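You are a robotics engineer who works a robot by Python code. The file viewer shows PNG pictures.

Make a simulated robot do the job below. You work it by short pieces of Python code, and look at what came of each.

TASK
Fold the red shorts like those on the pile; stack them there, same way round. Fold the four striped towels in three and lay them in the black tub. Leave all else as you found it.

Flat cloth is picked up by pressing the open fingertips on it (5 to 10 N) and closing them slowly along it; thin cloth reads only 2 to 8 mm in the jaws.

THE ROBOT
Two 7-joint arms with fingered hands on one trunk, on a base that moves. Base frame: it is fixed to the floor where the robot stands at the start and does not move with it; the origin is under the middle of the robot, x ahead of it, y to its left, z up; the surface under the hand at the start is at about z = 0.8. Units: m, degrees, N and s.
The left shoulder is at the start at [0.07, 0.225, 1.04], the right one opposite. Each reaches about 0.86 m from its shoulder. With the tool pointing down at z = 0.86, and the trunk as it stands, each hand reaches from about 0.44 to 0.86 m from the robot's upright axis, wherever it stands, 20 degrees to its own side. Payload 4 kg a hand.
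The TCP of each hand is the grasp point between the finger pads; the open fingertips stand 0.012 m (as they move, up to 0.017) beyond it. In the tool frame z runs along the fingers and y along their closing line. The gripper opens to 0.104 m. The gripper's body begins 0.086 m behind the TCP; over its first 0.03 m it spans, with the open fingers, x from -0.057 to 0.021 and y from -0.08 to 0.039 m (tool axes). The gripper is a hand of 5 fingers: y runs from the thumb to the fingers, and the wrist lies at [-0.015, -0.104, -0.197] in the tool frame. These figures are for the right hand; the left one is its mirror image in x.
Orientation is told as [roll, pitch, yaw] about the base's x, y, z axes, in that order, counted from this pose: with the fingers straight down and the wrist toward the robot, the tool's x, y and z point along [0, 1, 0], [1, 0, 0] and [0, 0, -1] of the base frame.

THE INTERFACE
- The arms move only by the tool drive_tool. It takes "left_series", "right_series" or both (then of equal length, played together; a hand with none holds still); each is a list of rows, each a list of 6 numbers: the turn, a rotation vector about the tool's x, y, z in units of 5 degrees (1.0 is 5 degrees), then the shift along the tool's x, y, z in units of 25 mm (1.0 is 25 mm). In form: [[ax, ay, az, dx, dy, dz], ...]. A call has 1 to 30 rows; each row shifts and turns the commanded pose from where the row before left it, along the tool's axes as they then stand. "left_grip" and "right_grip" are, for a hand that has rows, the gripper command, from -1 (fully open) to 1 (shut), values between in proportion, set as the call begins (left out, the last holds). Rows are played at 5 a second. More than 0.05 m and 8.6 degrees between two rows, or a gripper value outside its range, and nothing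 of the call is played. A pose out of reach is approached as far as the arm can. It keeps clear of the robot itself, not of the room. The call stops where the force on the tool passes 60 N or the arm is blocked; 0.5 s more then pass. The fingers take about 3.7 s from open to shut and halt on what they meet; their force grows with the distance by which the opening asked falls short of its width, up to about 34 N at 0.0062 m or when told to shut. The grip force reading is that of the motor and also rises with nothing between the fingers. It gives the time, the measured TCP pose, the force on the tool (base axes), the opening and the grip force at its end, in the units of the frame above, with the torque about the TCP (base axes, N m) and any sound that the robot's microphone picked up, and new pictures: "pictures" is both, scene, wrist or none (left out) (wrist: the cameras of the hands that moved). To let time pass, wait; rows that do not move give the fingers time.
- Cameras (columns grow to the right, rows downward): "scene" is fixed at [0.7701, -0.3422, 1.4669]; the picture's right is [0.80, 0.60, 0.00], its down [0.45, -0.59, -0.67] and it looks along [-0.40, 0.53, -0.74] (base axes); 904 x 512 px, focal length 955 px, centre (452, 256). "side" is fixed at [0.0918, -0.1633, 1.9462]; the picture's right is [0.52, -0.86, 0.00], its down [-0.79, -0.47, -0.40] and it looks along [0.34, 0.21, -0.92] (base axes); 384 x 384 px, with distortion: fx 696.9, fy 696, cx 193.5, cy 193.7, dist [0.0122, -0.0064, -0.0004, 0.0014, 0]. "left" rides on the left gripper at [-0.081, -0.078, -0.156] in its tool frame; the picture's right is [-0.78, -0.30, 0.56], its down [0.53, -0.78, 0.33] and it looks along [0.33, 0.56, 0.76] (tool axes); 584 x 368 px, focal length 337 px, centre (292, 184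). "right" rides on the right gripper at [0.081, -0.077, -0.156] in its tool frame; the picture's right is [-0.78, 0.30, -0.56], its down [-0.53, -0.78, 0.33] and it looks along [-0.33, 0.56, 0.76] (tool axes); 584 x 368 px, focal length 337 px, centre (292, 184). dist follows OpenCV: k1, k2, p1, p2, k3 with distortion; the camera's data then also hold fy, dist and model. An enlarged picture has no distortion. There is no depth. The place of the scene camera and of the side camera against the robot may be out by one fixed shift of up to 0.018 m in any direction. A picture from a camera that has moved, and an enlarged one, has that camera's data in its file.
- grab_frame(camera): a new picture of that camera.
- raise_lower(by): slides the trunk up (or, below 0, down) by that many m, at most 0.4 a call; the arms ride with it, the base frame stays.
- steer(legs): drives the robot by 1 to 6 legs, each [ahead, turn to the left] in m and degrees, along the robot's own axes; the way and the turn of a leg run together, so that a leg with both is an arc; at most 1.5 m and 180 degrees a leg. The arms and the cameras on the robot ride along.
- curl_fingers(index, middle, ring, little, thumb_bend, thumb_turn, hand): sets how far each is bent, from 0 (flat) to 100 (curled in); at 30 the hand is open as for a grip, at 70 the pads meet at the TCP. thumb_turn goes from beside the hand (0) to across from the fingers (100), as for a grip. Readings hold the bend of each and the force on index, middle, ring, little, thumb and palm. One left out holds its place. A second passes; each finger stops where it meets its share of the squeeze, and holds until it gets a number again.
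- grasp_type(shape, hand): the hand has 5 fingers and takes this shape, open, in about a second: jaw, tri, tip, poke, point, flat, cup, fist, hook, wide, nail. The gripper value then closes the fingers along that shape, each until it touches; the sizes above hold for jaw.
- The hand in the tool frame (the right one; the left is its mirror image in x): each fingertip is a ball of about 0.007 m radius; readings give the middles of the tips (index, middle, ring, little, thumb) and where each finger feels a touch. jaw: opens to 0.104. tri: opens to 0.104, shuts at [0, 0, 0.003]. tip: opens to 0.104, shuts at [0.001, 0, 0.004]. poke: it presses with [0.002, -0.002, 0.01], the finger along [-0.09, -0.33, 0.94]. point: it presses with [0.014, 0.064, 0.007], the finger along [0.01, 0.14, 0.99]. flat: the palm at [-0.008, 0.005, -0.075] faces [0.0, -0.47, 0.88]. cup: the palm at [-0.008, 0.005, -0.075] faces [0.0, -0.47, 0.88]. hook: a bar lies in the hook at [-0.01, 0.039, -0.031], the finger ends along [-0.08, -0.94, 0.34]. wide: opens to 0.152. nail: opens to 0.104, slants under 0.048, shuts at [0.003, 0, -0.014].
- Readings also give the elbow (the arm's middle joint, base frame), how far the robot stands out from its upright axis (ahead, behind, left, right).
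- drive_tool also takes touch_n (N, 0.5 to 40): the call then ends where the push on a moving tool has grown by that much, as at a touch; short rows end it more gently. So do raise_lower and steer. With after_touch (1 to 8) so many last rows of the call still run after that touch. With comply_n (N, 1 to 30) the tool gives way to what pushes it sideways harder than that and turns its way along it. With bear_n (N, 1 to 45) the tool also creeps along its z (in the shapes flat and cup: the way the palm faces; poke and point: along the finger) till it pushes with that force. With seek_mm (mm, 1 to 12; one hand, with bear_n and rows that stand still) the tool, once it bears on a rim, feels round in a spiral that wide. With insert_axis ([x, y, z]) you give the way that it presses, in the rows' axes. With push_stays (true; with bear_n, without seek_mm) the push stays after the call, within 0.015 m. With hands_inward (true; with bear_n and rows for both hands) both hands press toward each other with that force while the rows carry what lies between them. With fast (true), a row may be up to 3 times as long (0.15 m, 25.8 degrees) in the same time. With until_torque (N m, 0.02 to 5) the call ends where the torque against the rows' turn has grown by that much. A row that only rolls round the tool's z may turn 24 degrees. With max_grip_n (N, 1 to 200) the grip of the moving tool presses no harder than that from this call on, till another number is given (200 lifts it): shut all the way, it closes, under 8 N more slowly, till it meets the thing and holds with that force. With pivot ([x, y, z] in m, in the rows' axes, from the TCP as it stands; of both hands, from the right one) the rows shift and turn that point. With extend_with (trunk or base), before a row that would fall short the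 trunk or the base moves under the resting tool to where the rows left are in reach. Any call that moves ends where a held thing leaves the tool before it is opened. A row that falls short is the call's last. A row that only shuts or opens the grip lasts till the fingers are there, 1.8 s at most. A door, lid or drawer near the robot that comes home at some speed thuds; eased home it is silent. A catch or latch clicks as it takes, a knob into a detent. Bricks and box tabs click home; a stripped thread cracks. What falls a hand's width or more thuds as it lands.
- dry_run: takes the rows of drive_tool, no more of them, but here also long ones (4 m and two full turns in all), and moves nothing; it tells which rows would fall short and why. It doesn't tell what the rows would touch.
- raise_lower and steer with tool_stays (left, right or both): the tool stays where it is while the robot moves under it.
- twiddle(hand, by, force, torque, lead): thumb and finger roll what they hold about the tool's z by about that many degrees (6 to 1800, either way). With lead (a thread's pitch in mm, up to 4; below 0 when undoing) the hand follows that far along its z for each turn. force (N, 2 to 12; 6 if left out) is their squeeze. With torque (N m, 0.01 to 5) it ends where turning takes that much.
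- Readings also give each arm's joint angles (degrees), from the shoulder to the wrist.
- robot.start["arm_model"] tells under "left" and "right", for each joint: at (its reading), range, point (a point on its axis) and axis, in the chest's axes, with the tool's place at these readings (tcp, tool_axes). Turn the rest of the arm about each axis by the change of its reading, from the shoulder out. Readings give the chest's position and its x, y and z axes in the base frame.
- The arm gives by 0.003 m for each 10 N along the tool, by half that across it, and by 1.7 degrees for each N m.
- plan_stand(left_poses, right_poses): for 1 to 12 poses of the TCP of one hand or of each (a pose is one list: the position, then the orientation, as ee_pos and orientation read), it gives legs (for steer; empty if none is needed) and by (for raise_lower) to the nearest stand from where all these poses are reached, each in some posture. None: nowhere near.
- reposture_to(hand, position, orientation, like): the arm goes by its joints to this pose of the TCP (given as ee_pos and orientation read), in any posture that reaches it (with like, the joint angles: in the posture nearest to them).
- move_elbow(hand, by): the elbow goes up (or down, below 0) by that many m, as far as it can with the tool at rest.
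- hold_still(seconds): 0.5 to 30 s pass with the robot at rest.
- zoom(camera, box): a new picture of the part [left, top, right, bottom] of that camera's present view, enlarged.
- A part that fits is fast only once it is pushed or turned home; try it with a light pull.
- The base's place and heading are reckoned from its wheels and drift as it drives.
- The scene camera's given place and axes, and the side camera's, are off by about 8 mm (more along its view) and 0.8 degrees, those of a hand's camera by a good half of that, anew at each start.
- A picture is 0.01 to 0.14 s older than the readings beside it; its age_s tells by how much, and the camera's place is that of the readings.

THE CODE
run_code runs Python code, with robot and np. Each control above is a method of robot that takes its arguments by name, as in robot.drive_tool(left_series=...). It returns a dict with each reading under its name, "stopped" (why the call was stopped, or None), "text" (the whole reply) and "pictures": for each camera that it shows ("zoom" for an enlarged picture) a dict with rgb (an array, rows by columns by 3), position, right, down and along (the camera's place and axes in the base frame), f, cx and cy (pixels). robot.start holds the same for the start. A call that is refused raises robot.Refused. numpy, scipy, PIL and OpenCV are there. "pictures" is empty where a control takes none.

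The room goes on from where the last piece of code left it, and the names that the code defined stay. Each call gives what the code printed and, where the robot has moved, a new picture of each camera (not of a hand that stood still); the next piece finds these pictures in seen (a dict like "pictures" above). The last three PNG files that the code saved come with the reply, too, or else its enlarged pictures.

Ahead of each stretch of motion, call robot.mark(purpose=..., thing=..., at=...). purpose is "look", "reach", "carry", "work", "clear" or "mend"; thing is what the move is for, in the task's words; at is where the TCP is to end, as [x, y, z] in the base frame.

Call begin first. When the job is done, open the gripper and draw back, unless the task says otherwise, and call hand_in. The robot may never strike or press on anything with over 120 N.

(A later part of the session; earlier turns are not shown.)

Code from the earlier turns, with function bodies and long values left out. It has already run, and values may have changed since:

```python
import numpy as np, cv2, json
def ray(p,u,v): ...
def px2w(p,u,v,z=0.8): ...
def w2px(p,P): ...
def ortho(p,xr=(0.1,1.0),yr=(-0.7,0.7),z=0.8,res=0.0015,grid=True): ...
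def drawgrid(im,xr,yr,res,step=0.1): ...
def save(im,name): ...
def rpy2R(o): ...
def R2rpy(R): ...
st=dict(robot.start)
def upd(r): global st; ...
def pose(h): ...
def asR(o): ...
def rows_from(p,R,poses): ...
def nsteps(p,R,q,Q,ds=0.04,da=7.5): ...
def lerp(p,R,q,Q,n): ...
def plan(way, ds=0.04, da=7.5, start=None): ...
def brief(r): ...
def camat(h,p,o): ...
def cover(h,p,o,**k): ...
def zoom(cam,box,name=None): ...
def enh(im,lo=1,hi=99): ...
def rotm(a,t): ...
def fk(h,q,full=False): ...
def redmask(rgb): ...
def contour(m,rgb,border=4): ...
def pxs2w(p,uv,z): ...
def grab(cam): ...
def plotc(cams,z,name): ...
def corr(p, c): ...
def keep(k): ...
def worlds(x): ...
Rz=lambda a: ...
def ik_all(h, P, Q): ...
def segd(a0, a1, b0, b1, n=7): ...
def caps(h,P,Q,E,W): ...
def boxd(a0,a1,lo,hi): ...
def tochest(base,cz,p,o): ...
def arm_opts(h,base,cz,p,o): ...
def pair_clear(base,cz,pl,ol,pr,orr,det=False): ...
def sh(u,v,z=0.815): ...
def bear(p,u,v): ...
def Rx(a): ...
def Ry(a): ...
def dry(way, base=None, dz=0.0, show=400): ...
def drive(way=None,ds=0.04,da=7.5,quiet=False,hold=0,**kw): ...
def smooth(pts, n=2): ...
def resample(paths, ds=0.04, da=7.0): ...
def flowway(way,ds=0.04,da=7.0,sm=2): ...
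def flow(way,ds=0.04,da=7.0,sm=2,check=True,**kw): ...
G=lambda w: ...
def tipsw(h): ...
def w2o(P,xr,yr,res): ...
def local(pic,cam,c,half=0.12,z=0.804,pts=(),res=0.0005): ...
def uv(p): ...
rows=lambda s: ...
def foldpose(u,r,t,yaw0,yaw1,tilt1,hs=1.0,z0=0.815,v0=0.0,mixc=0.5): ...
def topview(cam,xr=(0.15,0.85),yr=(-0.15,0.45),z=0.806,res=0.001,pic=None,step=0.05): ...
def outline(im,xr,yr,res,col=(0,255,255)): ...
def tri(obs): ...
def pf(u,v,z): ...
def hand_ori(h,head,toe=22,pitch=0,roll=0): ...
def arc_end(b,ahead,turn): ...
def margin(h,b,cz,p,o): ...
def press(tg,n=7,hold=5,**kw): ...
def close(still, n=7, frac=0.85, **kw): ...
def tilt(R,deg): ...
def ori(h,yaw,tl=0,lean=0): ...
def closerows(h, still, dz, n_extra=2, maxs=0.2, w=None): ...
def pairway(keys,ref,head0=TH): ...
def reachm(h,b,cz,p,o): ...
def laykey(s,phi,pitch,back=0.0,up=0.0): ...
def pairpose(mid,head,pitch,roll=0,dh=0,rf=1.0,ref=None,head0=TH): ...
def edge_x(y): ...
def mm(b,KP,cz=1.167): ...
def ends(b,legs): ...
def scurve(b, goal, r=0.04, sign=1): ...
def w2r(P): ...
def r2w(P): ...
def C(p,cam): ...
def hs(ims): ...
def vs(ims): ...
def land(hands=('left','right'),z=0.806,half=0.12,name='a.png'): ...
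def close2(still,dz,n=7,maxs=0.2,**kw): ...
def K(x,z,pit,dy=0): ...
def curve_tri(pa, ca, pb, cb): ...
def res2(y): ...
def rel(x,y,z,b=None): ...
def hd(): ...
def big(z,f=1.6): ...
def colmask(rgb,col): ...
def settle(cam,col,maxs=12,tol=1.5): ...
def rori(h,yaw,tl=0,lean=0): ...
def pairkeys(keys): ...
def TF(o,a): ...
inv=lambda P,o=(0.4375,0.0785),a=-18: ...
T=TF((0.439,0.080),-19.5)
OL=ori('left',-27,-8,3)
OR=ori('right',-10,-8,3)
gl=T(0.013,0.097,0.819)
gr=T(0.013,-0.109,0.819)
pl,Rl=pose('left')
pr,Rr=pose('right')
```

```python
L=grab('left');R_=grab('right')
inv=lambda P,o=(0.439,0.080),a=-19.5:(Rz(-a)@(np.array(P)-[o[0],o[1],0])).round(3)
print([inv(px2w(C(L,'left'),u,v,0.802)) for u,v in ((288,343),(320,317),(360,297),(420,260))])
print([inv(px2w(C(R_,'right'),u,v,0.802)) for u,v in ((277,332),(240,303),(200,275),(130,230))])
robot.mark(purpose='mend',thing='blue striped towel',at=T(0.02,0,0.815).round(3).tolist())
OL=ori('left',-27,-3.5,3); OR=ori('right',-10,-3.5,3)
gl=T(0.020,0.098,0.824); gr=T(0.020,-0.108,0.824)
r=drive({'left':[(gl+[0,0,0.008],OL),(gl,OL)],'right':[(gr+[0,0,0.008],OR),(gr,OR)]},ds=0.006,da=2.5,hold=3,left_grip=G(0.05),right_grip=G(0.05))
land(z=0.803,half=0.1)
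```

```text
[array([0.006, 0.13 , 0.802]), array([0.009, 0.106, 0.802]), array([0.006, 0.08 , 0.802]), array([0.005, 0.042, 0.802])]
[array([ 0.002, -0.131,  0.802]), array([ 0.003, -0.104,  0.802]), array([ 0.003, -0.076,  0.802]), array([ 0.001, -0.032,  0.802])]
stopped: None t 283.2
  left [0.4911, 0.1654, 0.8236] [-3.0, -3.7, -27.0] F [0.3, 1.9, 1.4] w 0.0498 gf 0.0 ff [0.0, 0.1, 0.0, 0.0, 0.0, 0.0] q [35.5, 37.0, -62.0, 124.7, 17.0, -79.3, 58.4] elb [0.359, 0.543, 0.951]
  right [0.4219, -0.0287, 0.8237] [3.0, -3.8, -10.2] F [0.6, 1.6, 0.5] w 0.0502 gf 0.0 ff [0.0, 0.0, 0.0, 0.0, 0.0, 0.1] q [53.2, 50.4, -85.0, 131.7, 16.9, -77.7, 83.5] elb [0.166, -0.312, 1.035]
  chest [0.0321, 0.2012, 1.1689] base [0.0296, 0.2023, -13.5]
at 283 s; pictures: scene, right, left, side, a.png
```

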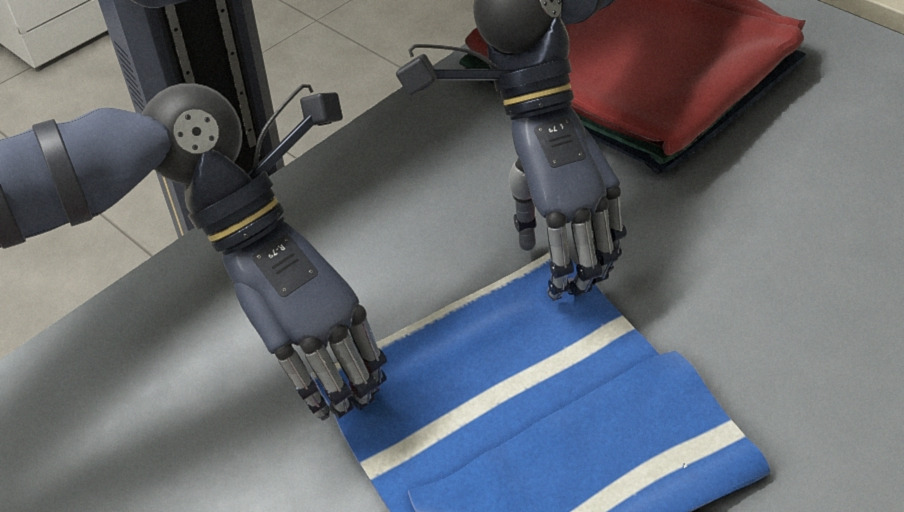

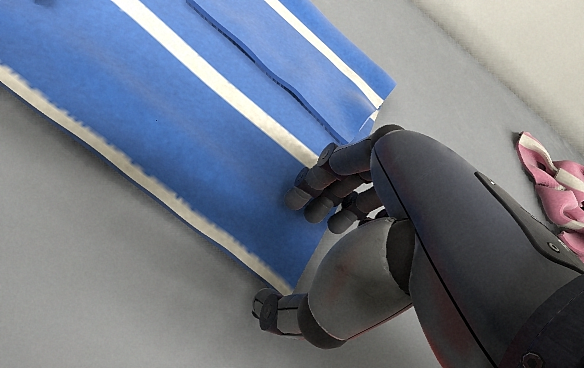

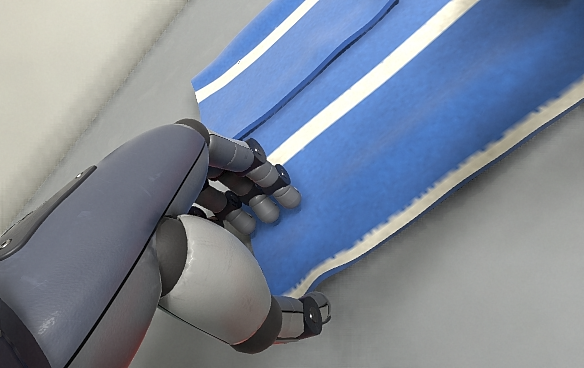

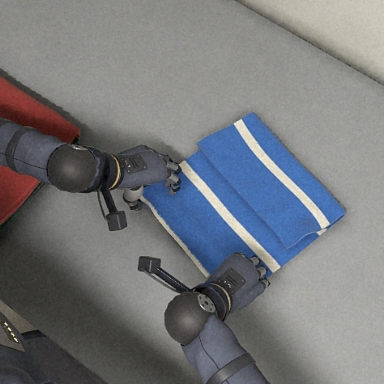

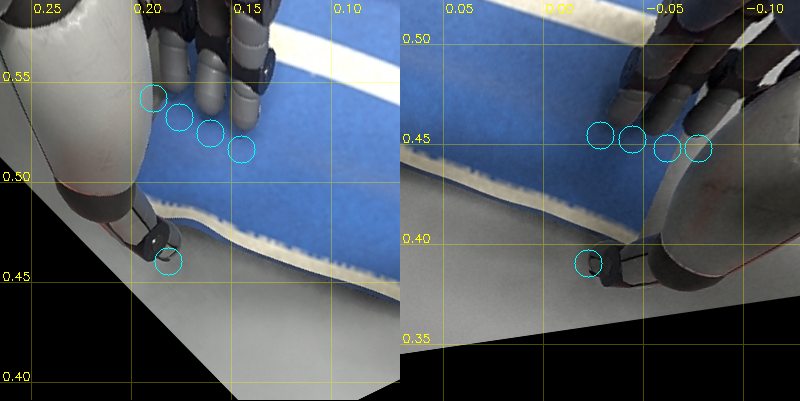

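```python
r=press({'left':(T(0.024,0.098,0.8165),OL),'right':(T(0.020,-0.108,0.8165),OR)},n=8)
ok=all(sum(st[h+'_finger forces'][:3])>1.5 for h in ('left','right')); print(ok)
if ok:
    r=close2({'left':'fingers','right':'fingers'},0.002,n=8,max_grip_n=15)
save(hs([big(zoom('left',[200,170,440,368]),1.3),big(zoom('right',[144,170,384,368]),1.3)]),'a.png')
```

```text
stopped: None t 284.9
  left [0.4941, 0.1636, 0.8135] [-3.2, -3.3, -27.1] F [0.2, 1.5, 8.3] w 0.0509 gf 0.0 ff [0.0, 0.0, 0.0, 0.0, 6.2, 0.0] q [35.0, 36.5, -62.1, 122.6, 16.9, -77.6, 57.8] elb [0.357, 0.541, 0.948]
  right [0.4215, -0.0275, 0.8131] [3.1, -3.1, -10.0] F [-1.0, -1.0, 6.7] w 0.0498 gf 0.0 ff [0.1, 0.0, 0.1, 0.0, 5.6, 0.1] q [52.2, 49.9, -85.3, 130.1, 16.6, -76.6, 83.3] elb [0.166, -0.309, 1.031]
  chest [0.0307, 0.2016, 1.1689] base [0.0296, 0.2023, -13.5]
False
at 285 s; pictures: scene, right, left, side, a.png
```

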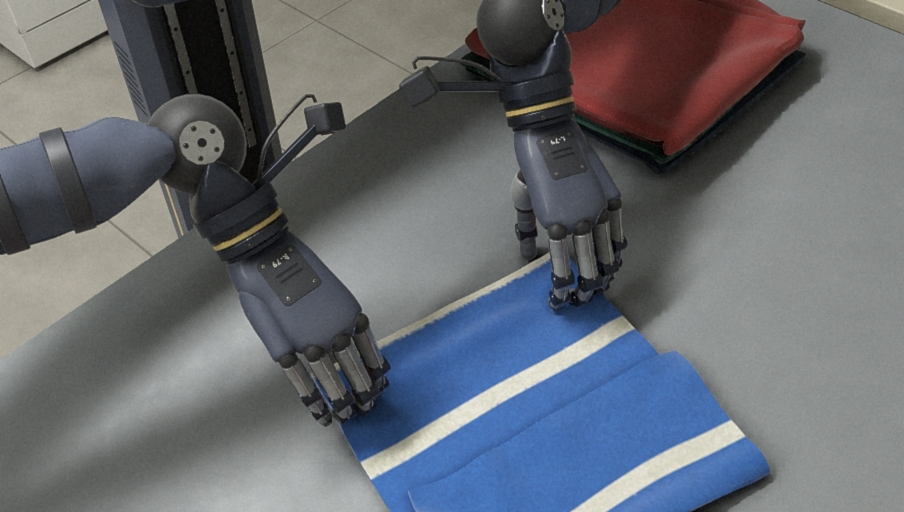

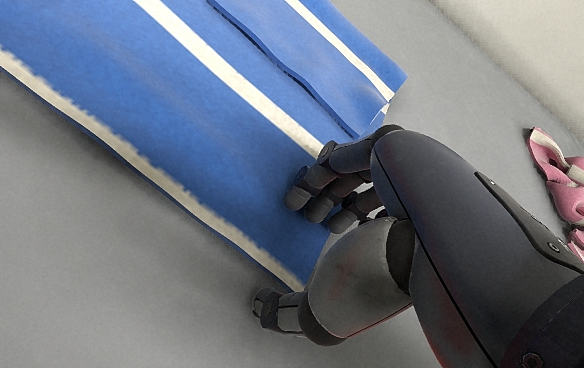

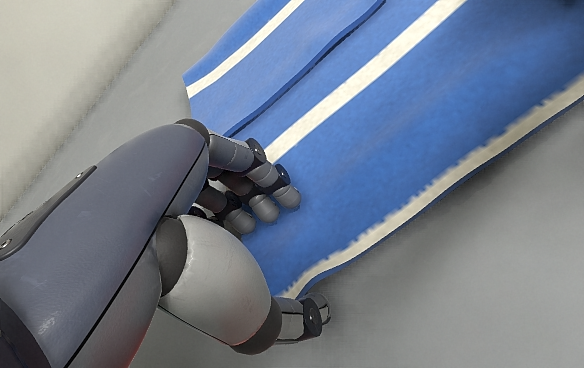

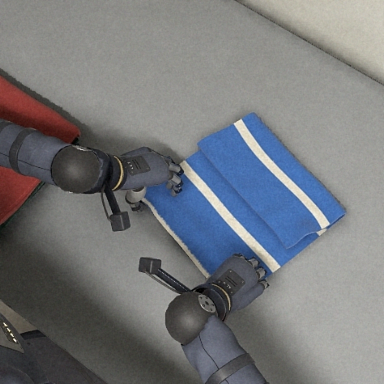

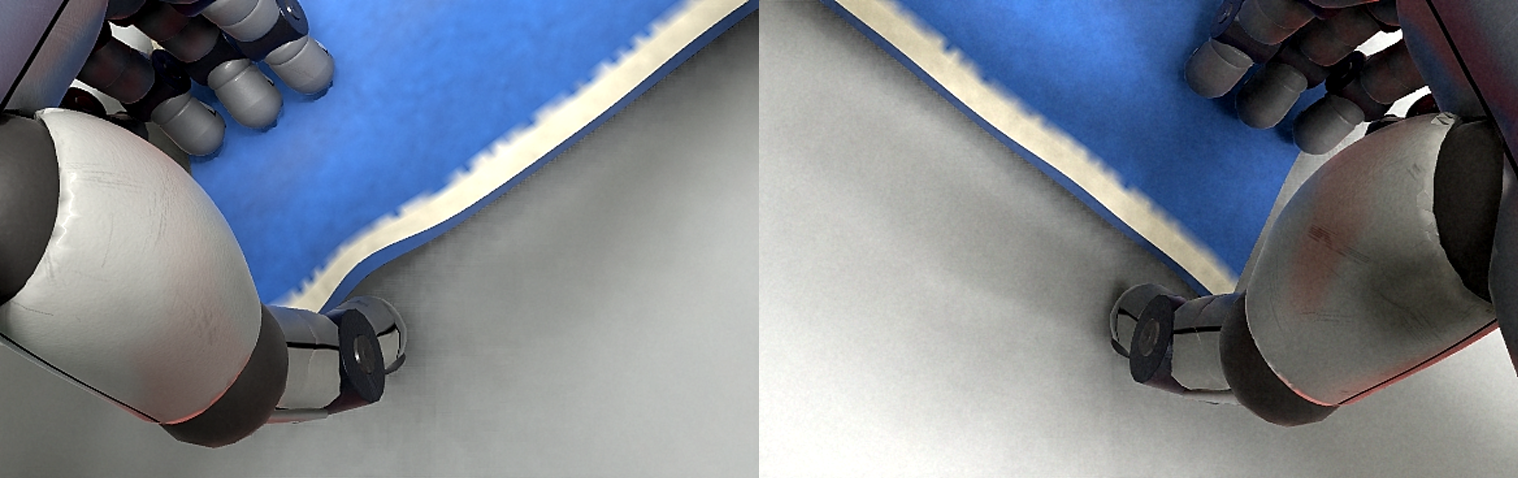

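```python
print(tipsw('left').round(4),'\n',tipsw('right').round(4)); print(st['left_fingertips']); print([l for l in r['text'].split('\n') if 'touch' in l or 'force' in l])
```

```text
[[0.52  0.143 0.811]
 [0.527 0.158 0.811]
 [0.535 0.174 0.813]
 [0.545 0.187 0.825]
 [0.464 0.179 0.809]] 
 [[ 0.453 -0.026  0.811]
 [ 0.452 -0.043  0.81 ]
 [ 0.448 -0.061  0.814]
 [ 0.448 -0.076  0.825]
 [ 0.39  -0.022  0.808]]
[[-0.0063, 0.032, 0.0045], [0.0107, 0.0318, 0.0036], [0.0282, 0.0319, 0.0012], [0.0434, 0.0354, -0.0119], [0.0005, -0.0344, 0.0028]]
['left_ft_force: [0.2, 1.5, 8.3]', 'left_mean force: [0.24, 1.07, 5.03]', 'left_finger_force: 0.0', 'left_finger forces: [0.0, 0.0, 0.0, 0.0, 6.2, 0.0]', 'left_touch: [-, -, -, -, [-0.0021, -0.0385, 0.0123]]', 'right_ft_force: [-1.0, -1.0, 6.7]', 'right_mean force: [-1.37, -1.2, 7.02]', 'right_finger_force: 0.0', 'right_finger forces: [0.1, 0.0, 0.1, 0.0, 5.6, 0.1]', 'right_touch: [-, -, -, -, [0.0026, -0.0367, 0.012]]']
at 285 s; pictures: none, as the robot has not moved
```

```python
def tiltabout(h,side,d):
    p,R=pose(h); sg=-1 if side=='thumb' else 1; v=np.array([0,sg*(st[h+'_width']/2+0.007),0.01]); Q=R@rotm([1,0,0],np.radians(d)); return (p+R@v-Q@v,Q)
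r=press({h:tiltabout(h,'thumb',1.4) for h in ('left','right')},n=8,hold=2)
r=close2({'left':'fingers','right':'fingers'},0.0016,n=8,max_grip_n=15)
save(hs([big(zoom('left',[200,170,440,368]),1.3),big(zoom('right',[144,170,384,368]),1.3)]),'a.png')
```

```text
stopped: None t 286.0
  left [0.4947, 0.1629, 0.813] [-2.9, -2.5, -27.4] F [0.1, -0.5, 6.7] w 0.0494 gf 0.0 ff [0.0, 0.1, 0.0, 0.1, 0.0, 0.0] q [35.5, 36.1, -62.1, 122.0, 18.0, -78.1, 57.2] elb [0.359, 0.539, 0.949]
  right [0.4225, -0.0271, 0.8125] [3.0, -2.4, -9.8] F [0.8, 0.1, 7.0] w 0.0496 gf 0.0 ff [0.0, 0.0, 0.1, 0.1, 2.3, 0.1] q [52.5, 49.6, -85.0, 129.6, 17.7, -76.4, 82.7] elb [0.168, -0.3091, 1.031]
  chest [0.0307, 0.2016, 1.169] base [0.0296, 0.2023, -13.5]
stopped: None t 288.7
  left [0.5133, 0.1526, 0.814] [-3.2, -5.4, -27.1] F [-0.9, -0.2, 7.8] w 0.0 gf 14.2 ff [0.0, 0.1, 0.0, 0.0, 3.4, 0.1] q [35.7, 34.9, -61.7, 119.3, 15.7, -75.0, 56.9] elb [0.361, 0.532, 0.947]
  right [0.4433, -0.031, 0.8133] [3.2, -5.4, -9.9] F [-0.1, -1.1, 7.0] w 0.0002 gf 14.8 ff [0.0, 0.0, 0.1, 0.0, 0.1, 0.1] q [52.2, 49.0, -84.4, 127.0, 15.2, -74.1, 82.4] elb [0.17, -0.307, 1.029]
  chest [0.0303, 0.2016, 1.1689] base [0.0296, 0.2023, -13.5]
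at 289 s; pictures: scene, right, left, side, a.png
```

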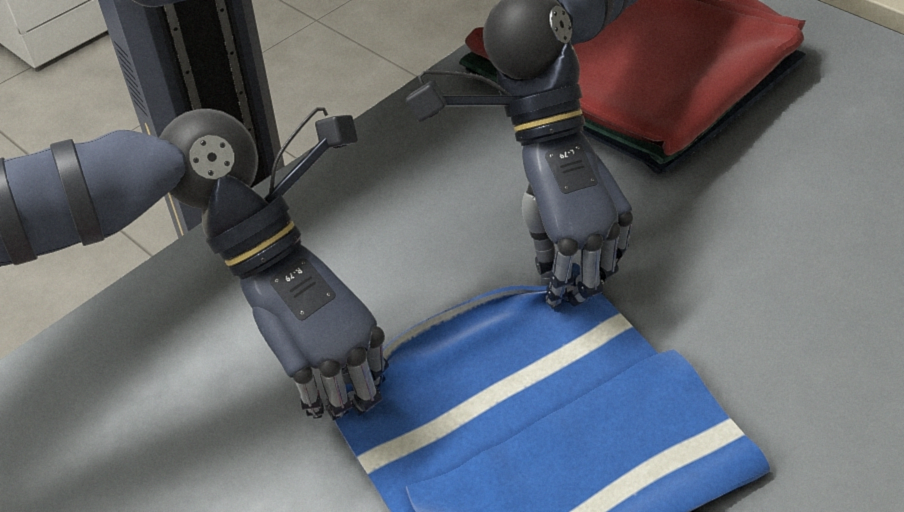

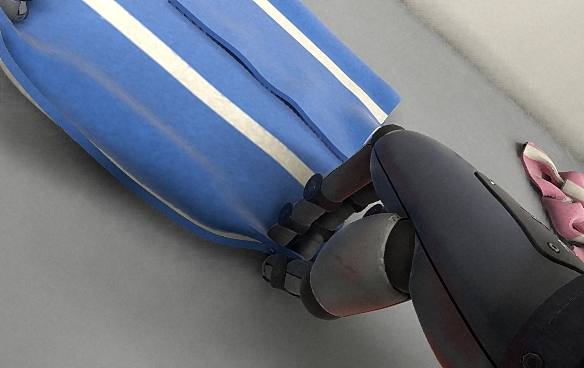

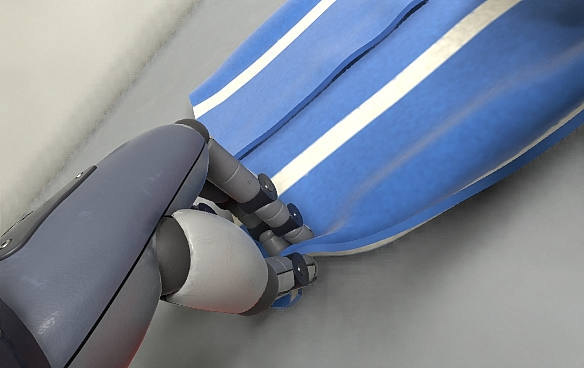

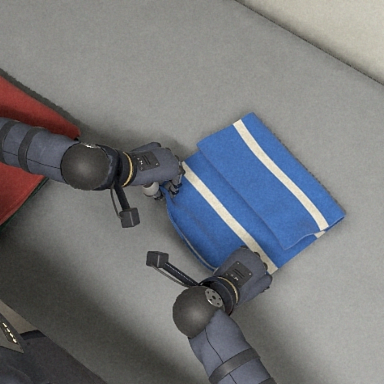

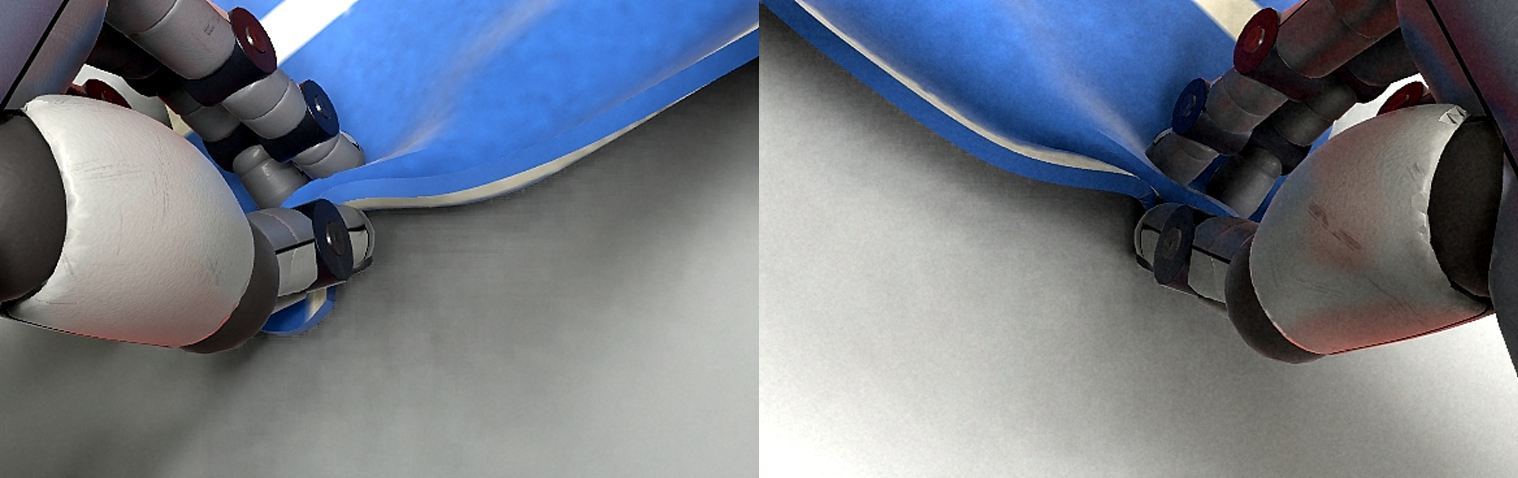

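```python
b0=st['robot x, y, heading']; cz=st['chest position'][2]
for tl in (5,10,15,20,25): print(tl, round(margin('left',b0,cz,T(0.23,0.103,0.832),ori('left',-26,tl)),3), round(margin('right',b0,cz,T(0.23,-0.103,0.832),ori('right',-11,tl)),3), round(pair_clear(b0,cz,T(0.23,0.103,0.832),ori('left',-26,tl),T(0.23,-0.103,0.832),ori('right',-11,tl)),3))
robot.mark(purpose='work',thing='blue striped towel',at=T(0.23,0,0.832).round(3).tolist())
way={'left':[(T(0.06,0.100,0.86),ori('left',-26,-3)),(T(0.10,0.102,0.895),ori('left',-25,0)),(T(0.145,0.102,0.905),ori('left',-25,4))],
     'right':[(T(0.06,-0.105,0.86),ori('right',-11,-3)),(T(0.10,-0.106,0.895),ori('right',-12,0)),(T(0.145,-0.106,0.905),ori('right',-12,4))]}
r=flow(way,ds=0.02,hold=1)
save(hs([topview('side',(0.3,0.9),(-0.25,0.3)),topview('scene',(0.3,0.9),(-0.25,0.3))]),'a.png')
```

```text
5 0.096 0.115 0.002
10 0.091 0.113 -0.002
15 0.086 0.109 -0.006
20 0.08 0.105 -0.009
25 0.071 0.101 -0.013
stopped: None t 291.0
  left [0.6095, 0.1268, 0.9007] [0.1, 4.2, -25.2] F [-1.9, -4.3, 0.4] w 0.0 gf 15.1 ff [0.0, 0.1, 0.0, 0.1, 0.0, 0.0] q [55.9, 23.4, -55.6, 98.6, 36.1, -88.1, 44.3] elb [0.436, 0.454, 1.003]
  right [0.5412, -0.067, 0.902] [0.1, 4.2, -12.1] F [3.4, 5.5, -0.6] w 0.0 gf 15.2 ff [0.0, 0.0, 0.1, 0.0, 0.0, 0.0] q [69.1, 41.1, -74.6, 107.8, 46.5, -80.5, 63.3] elb [0.238, -0.289, 1.079]
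  chest [0.0315, 0.2014, 1.1675] base [0.0296, 0.2023, -13.5]
at 291 s; pictures: scene, right, left, side, a.png
```

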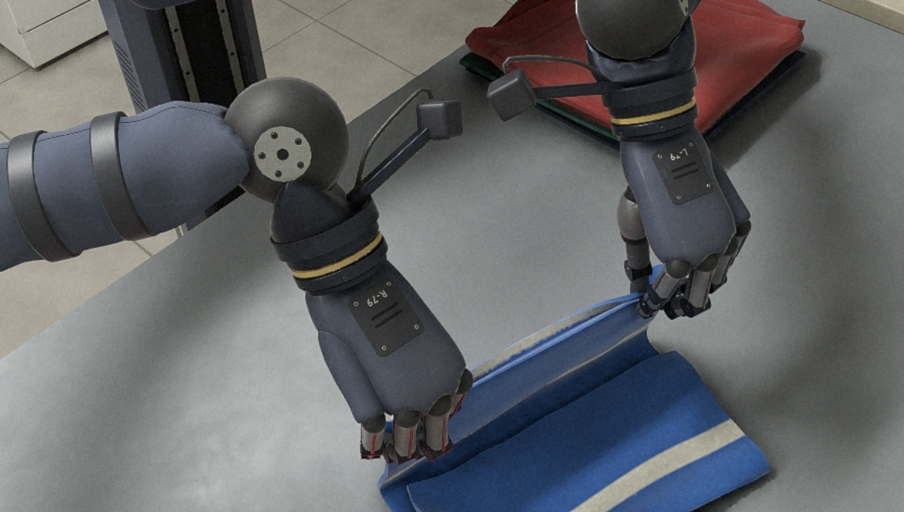

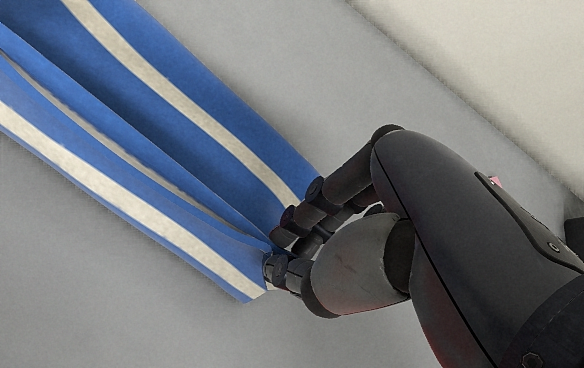

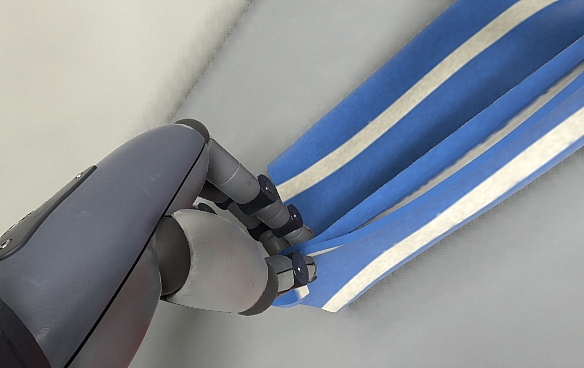

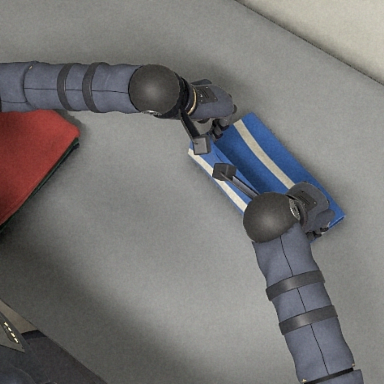

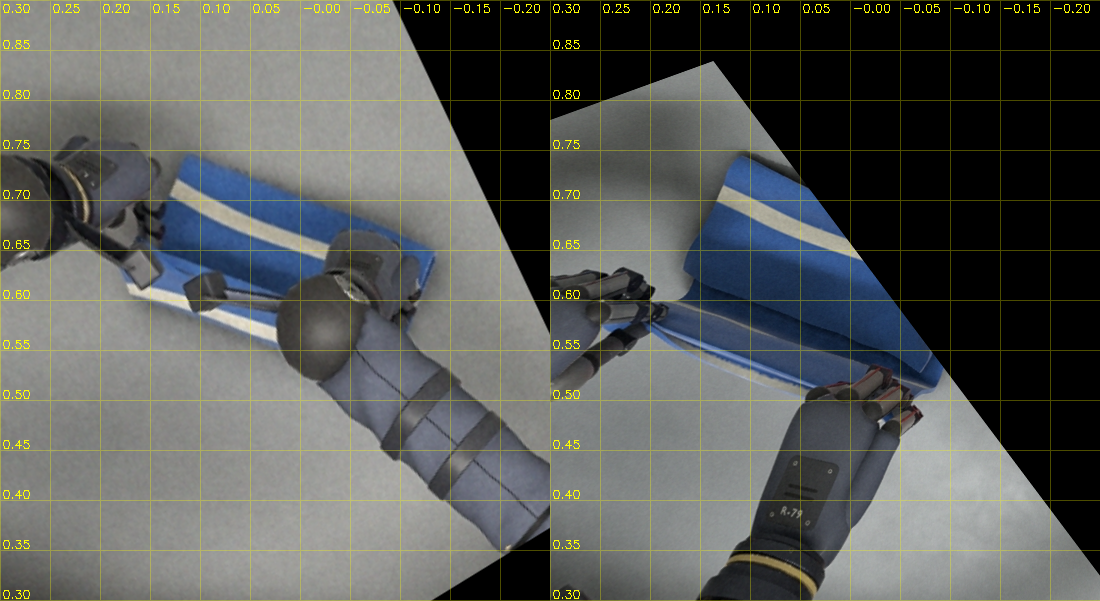

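```python
save(hs([big(zoom('left',[220,170,460,340]),1.3),big(zoom('right',[124,170,364,340]),1.3)]),'a.png')
save(big(zoom('scene',[440,240,720,420]),1.3),'b.png')
```

```text
at 291 s; pictures: a.png, b.png
```

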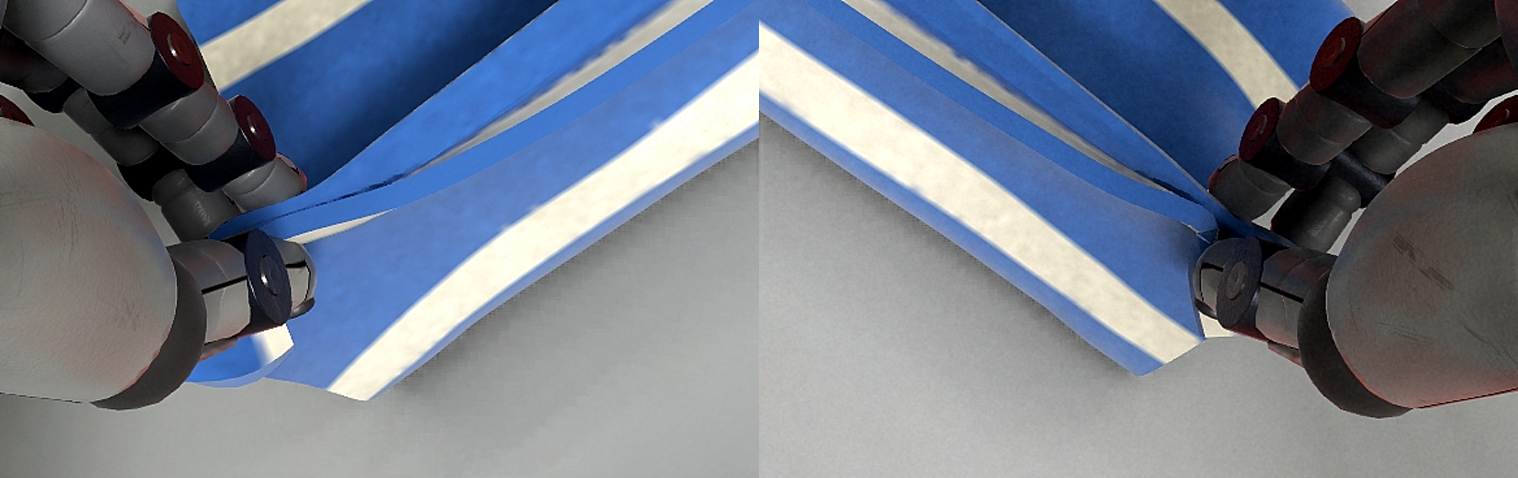

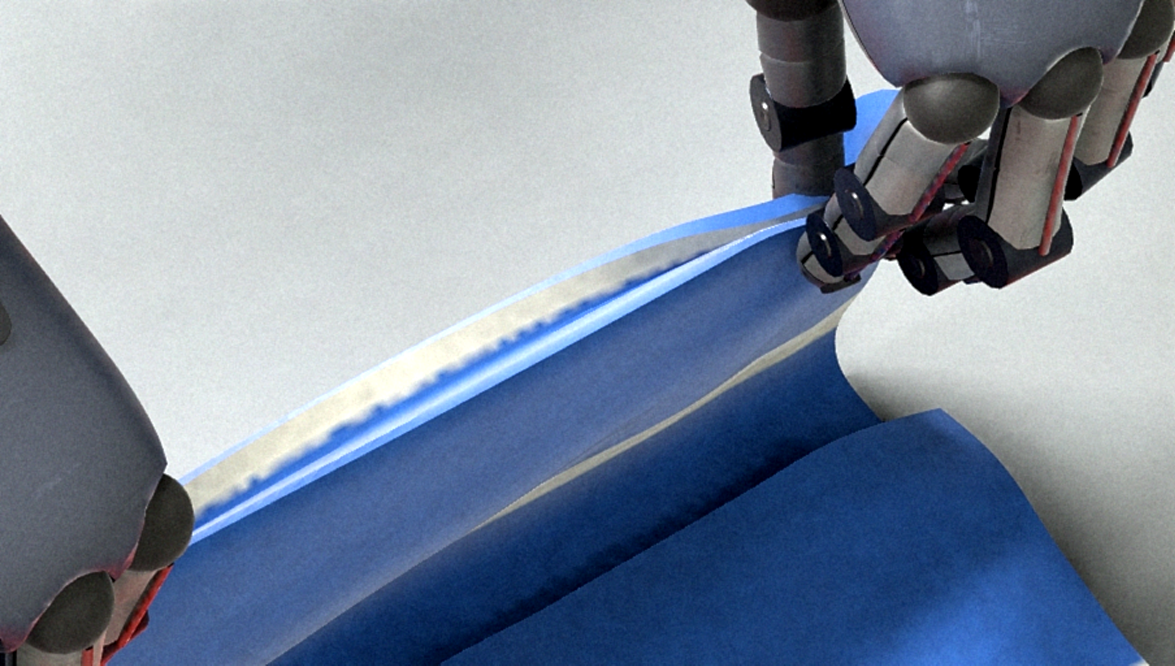

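```python
for ti in (10,13,16): print(ti,[round(pair_clear(b0,cz,T(0.21,0.099,0.832),ori('left',-19.5-ti,tl),T(0.21,-0.101,0.832),ori('right',-19.5+ti,tl)),3) for tl in (5,10,15)])
way={'left':[(T(0.165,0.100,0.882),ori('left',-31,7)),(T(0.212,0.100,0.834),ori('left',-35,13))],
     'right':[(T(0.165,-0.101,0.882),ori('right',-8,7)),(T(0.212,-0.101,0.834),ori('right',-4,13))]}
r=flow(way,ds=0.016,hold=1)
save(hs([topview('side',(0.3,0.9),(-0.25,0.3)),topview('scene',(0.3,0.9),(-0.25,0.3))]),'a.png')
```

```text
10 [np.float64(0.003), np.float64(-0.002), np.float64(-0.008)]
13 [np.float64(0.011), np.float64(0.004), np.float64(-0.002)]
16 [np.float64(0.02), np.float64(0.012), np.float64(0.003)]
stopped: None t 292.9
  left [0.6726, 0.1035, 0.8337] [-0.2, 13.1, -34.9] F [-1.9, -3.4, 0.5] w 0.0 gf 14.9 ff [0.0, 0.0, 0.1, 0.0, 0.0, 0.1] q [60.1, 13.3, -57.2, 66.3, 44.9, -76.0, 20.9] elb [0.446, 0.393, 1.015]
  right [0.6044, -0.0868, 0.8339] [-0.1, 12.9, -4.4] F [1.5, 1.6, -0.3] w 0.0 gf 14.7 ff [0.0, 0.0, 0.0, 0.1, 0.0, 0.0] q [67.8, 31.2, -75.7, 79.7, 55.8, -70.0, 39.8] elb [0.275, -0.248, 1.062]
  chest [0.0315, 0.2014, 1.1675] base [0.0296, 0.2023, -13.5]
at 293 s; pictures: scene, right, left, side, a.png
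```

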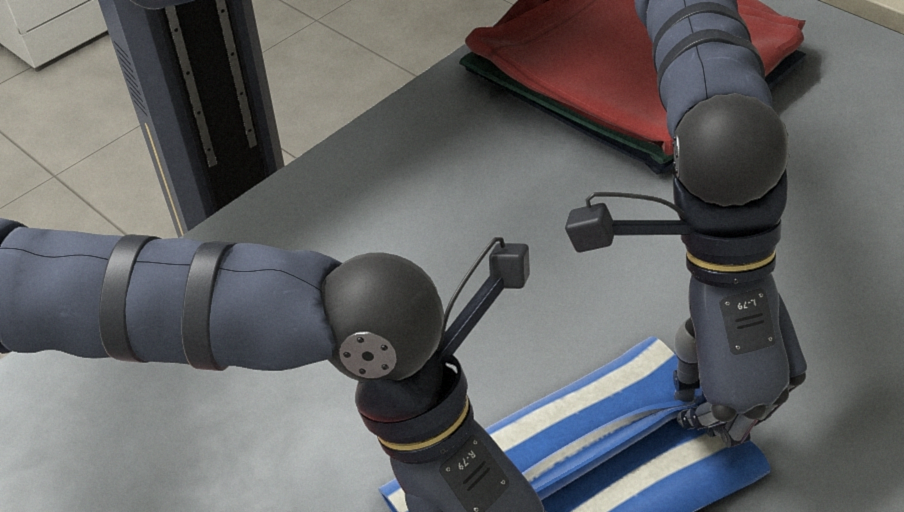

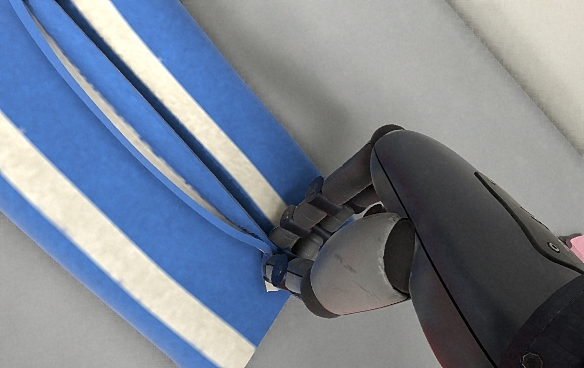

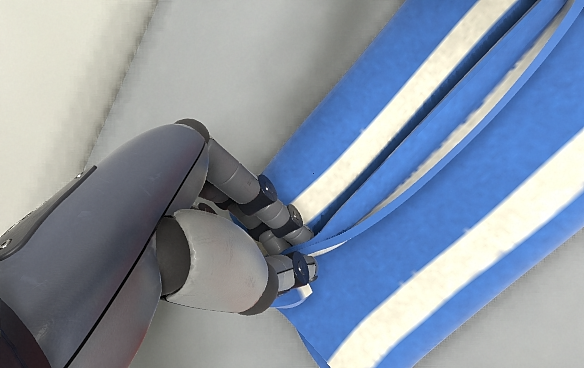

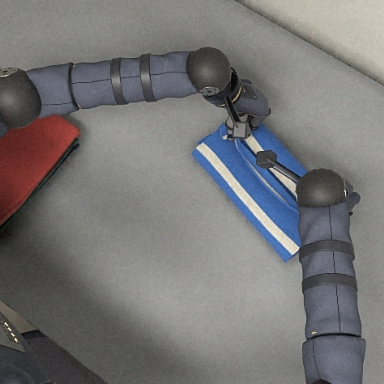

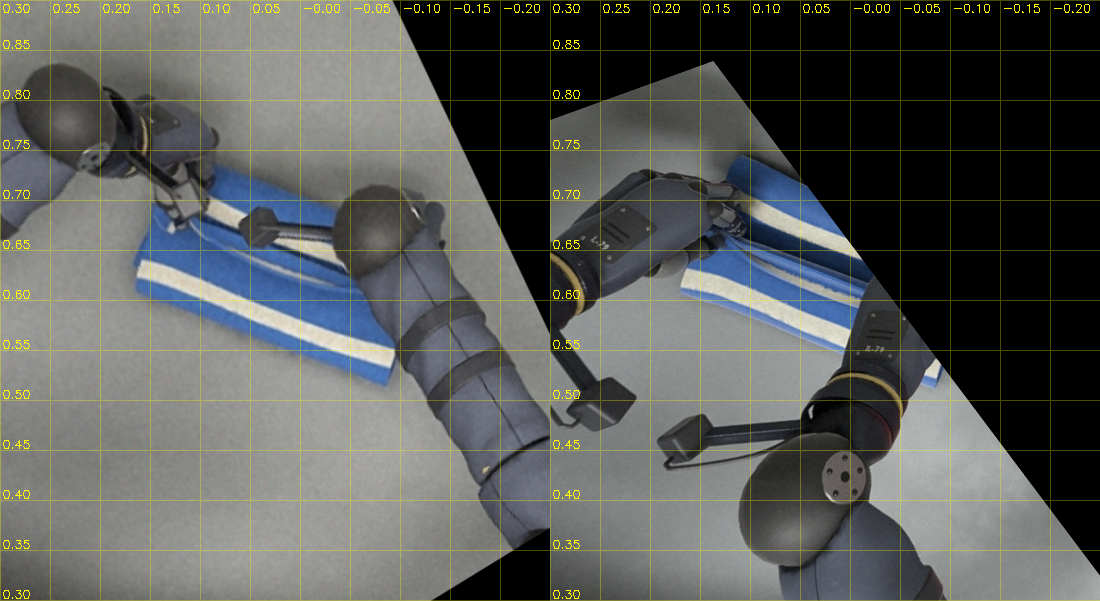

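```python
def openstill(h,side,w,shift=(0,0,0),tilt=0):
    p,R=pose(h); sg=-1 if side=='thumb' else 1; P=p+R@np.array([0,sg*(st[h+'_width']/2+0.007),0.003]); Q=R@rotm([1,0,0],np.radians(tilt))
    return (P+np.array(shift)-Q@np.array([0,sg*(w/2+0.007),0.003]),Q)
r=drive({h:[openstill(h,'thumb',0.042,(0,0,-0.004),-11)] for h in ('left','right')},ds=0.003,hold=1,left_grip=G(0.042),right_grip=G(0.042))
print([inv(t) for t in tipsw('left')],[inv(t) for t in tipsw('right')])
save(hs([big(zoom('left',[200,150,460,360]),1.3),big(zoom('right',[124,150,384,360]),1.3)]),'a.png')
```

```text
stopped: None t 294.7
  left [0.6906, 0.093, 0.8292] [-0.2, 2.3, -35.0] F [-1.1, 2.1, 0.1] w 0.0409 gf 0.1 ff [0.0, 0.0, 0.0, 0.0, 0.0, 0.1] q [56.4, 15.7, -56.7, 71.1, 38.8, -65.8, 23.5] elb [0.437, 0.41, 0.999]
  right [0.6258, -0.0902, 0.8294] [-0.2, 2.3, -4.3] F [0.3, -0.2, 0.7] w 0.0416 gf 0.0 ff [0.1, 0.1, 0.1, 0.0, 0.0, 0.0] q [65.6, 33.4, -76.8, 83.3, 45.8, -61.0, 45.7] elb [0.263, -0.257, 1.054]
  chest [0.0322, 0.201, 1.1685] base [0.0296, 0.2023, -13.5]
[array([0.258, 0.083, 0.824]), array([0.262, 0.099, 0.824]), array([0.267, 0.116, 0.827]), array([0.275, 0.129, 0.84 ]), array([0.204, 0.104, 0.827])] [array([ 0.258, -0.085,  0.824]), array([ 0.263, -0.101,  0.825]), array([ 0.268, -0.117,  0.827]), array([ 0.275, -0.13 ,  0.84 ]), array([ 0.205, -0.106,  0.828])]
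at 295 s; pictures: scene, right, left, side, a.png
```

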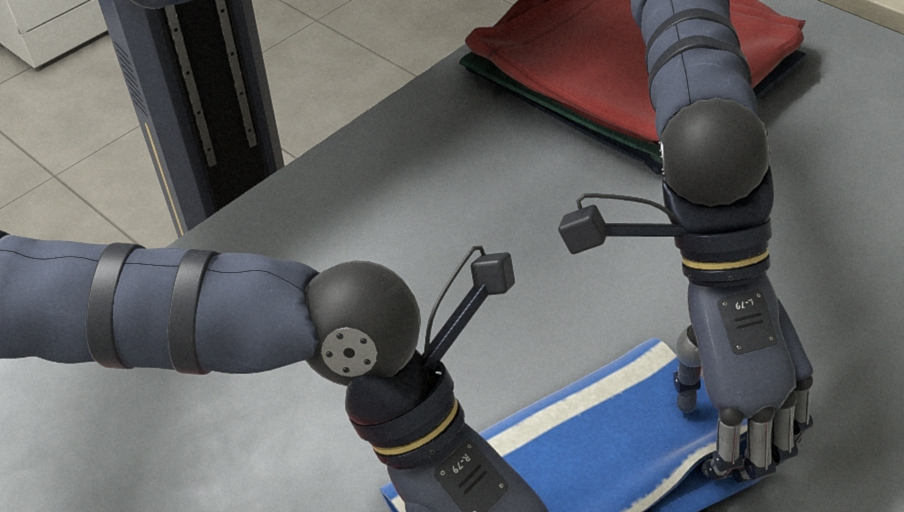

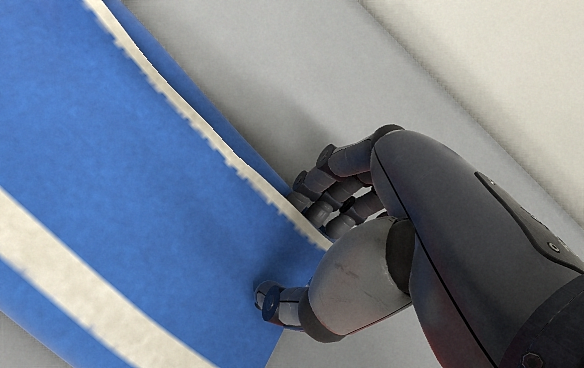

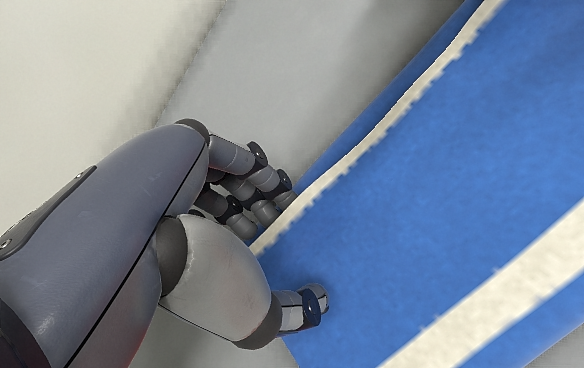

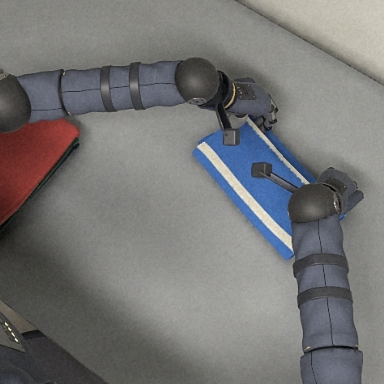

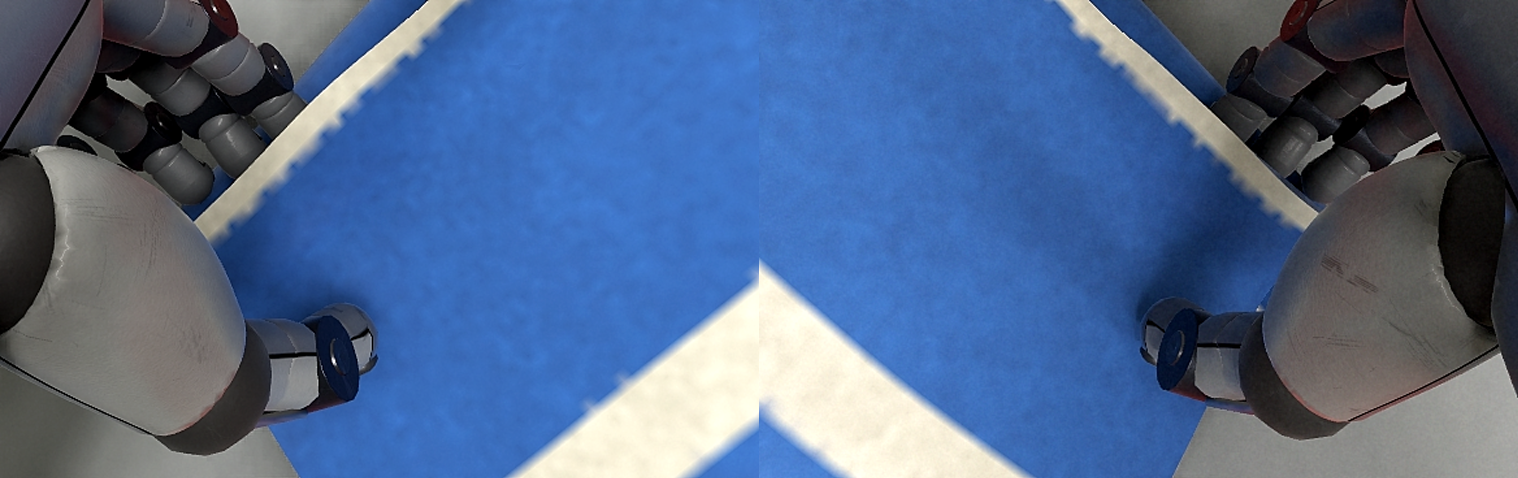

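```python
robot.mark(purpose='reach',thing='blue striped towel',at=T(0.27,0,0.82).round(3).tolist())
OL=ori('left',-35,9.5,3); OR=ori('right',-4,9.5,3)
way={'left':[(T(0.252,0.100,0.836),ori('left',-35,4,1)),(T(0.272,0.100,0.836),OL)],'right':[(T(0.252,-0.102,0.836),ori('right',-4,4,1)),(T(0.272,-0.102,0.836),OR)]}
print(pair_clear(b0,cz,way['left'][1][0],OL,way['right'][1][0],OR))
r=flow(way,ds=0.012,hold=1,left_grip=G(0.052),right_grip=G(0.052))
land(z=0.808,half=0.1)
save(topview('side',(0.3,0.9),(-0.25,0.3)),'b.png')
```

```text
0.028731894749723763
stopped: None t 296.3
  left [0.7289, 0.084, 0.8352] [-2.9, 9.3, -35.0] F [1.3, -1.4, 0.7] w 0.0503 gf 0.0 ff [0.0, 0.0, 0.0, 0.0, 0.0, 0.0] q [64.7, 6.5, -54.3, 46.9, 47.5, -66.1, 11.1] elb [0.453, 0.352, 1.038]
  right [0.6617, -0.107, 0.8355] [3.1, 9.2, -3.8] F [-0.7, -3.0, 0.6] w 0.05 gf 0.2 ff [0.0, 0.1, 0.0, 0.0, 0.0, 0.1] q [69.2, 26.4, -74.0, 64.4, 59.7, -61.7, 30.3] elb [0.295, -0.227, 1.066]
  chest [0.0323, 0.201, 1.1685] base [0.0296, 0.2023, -13.5]
at 296 s; pictures: scene, right, left, side, a.png, b.png
```

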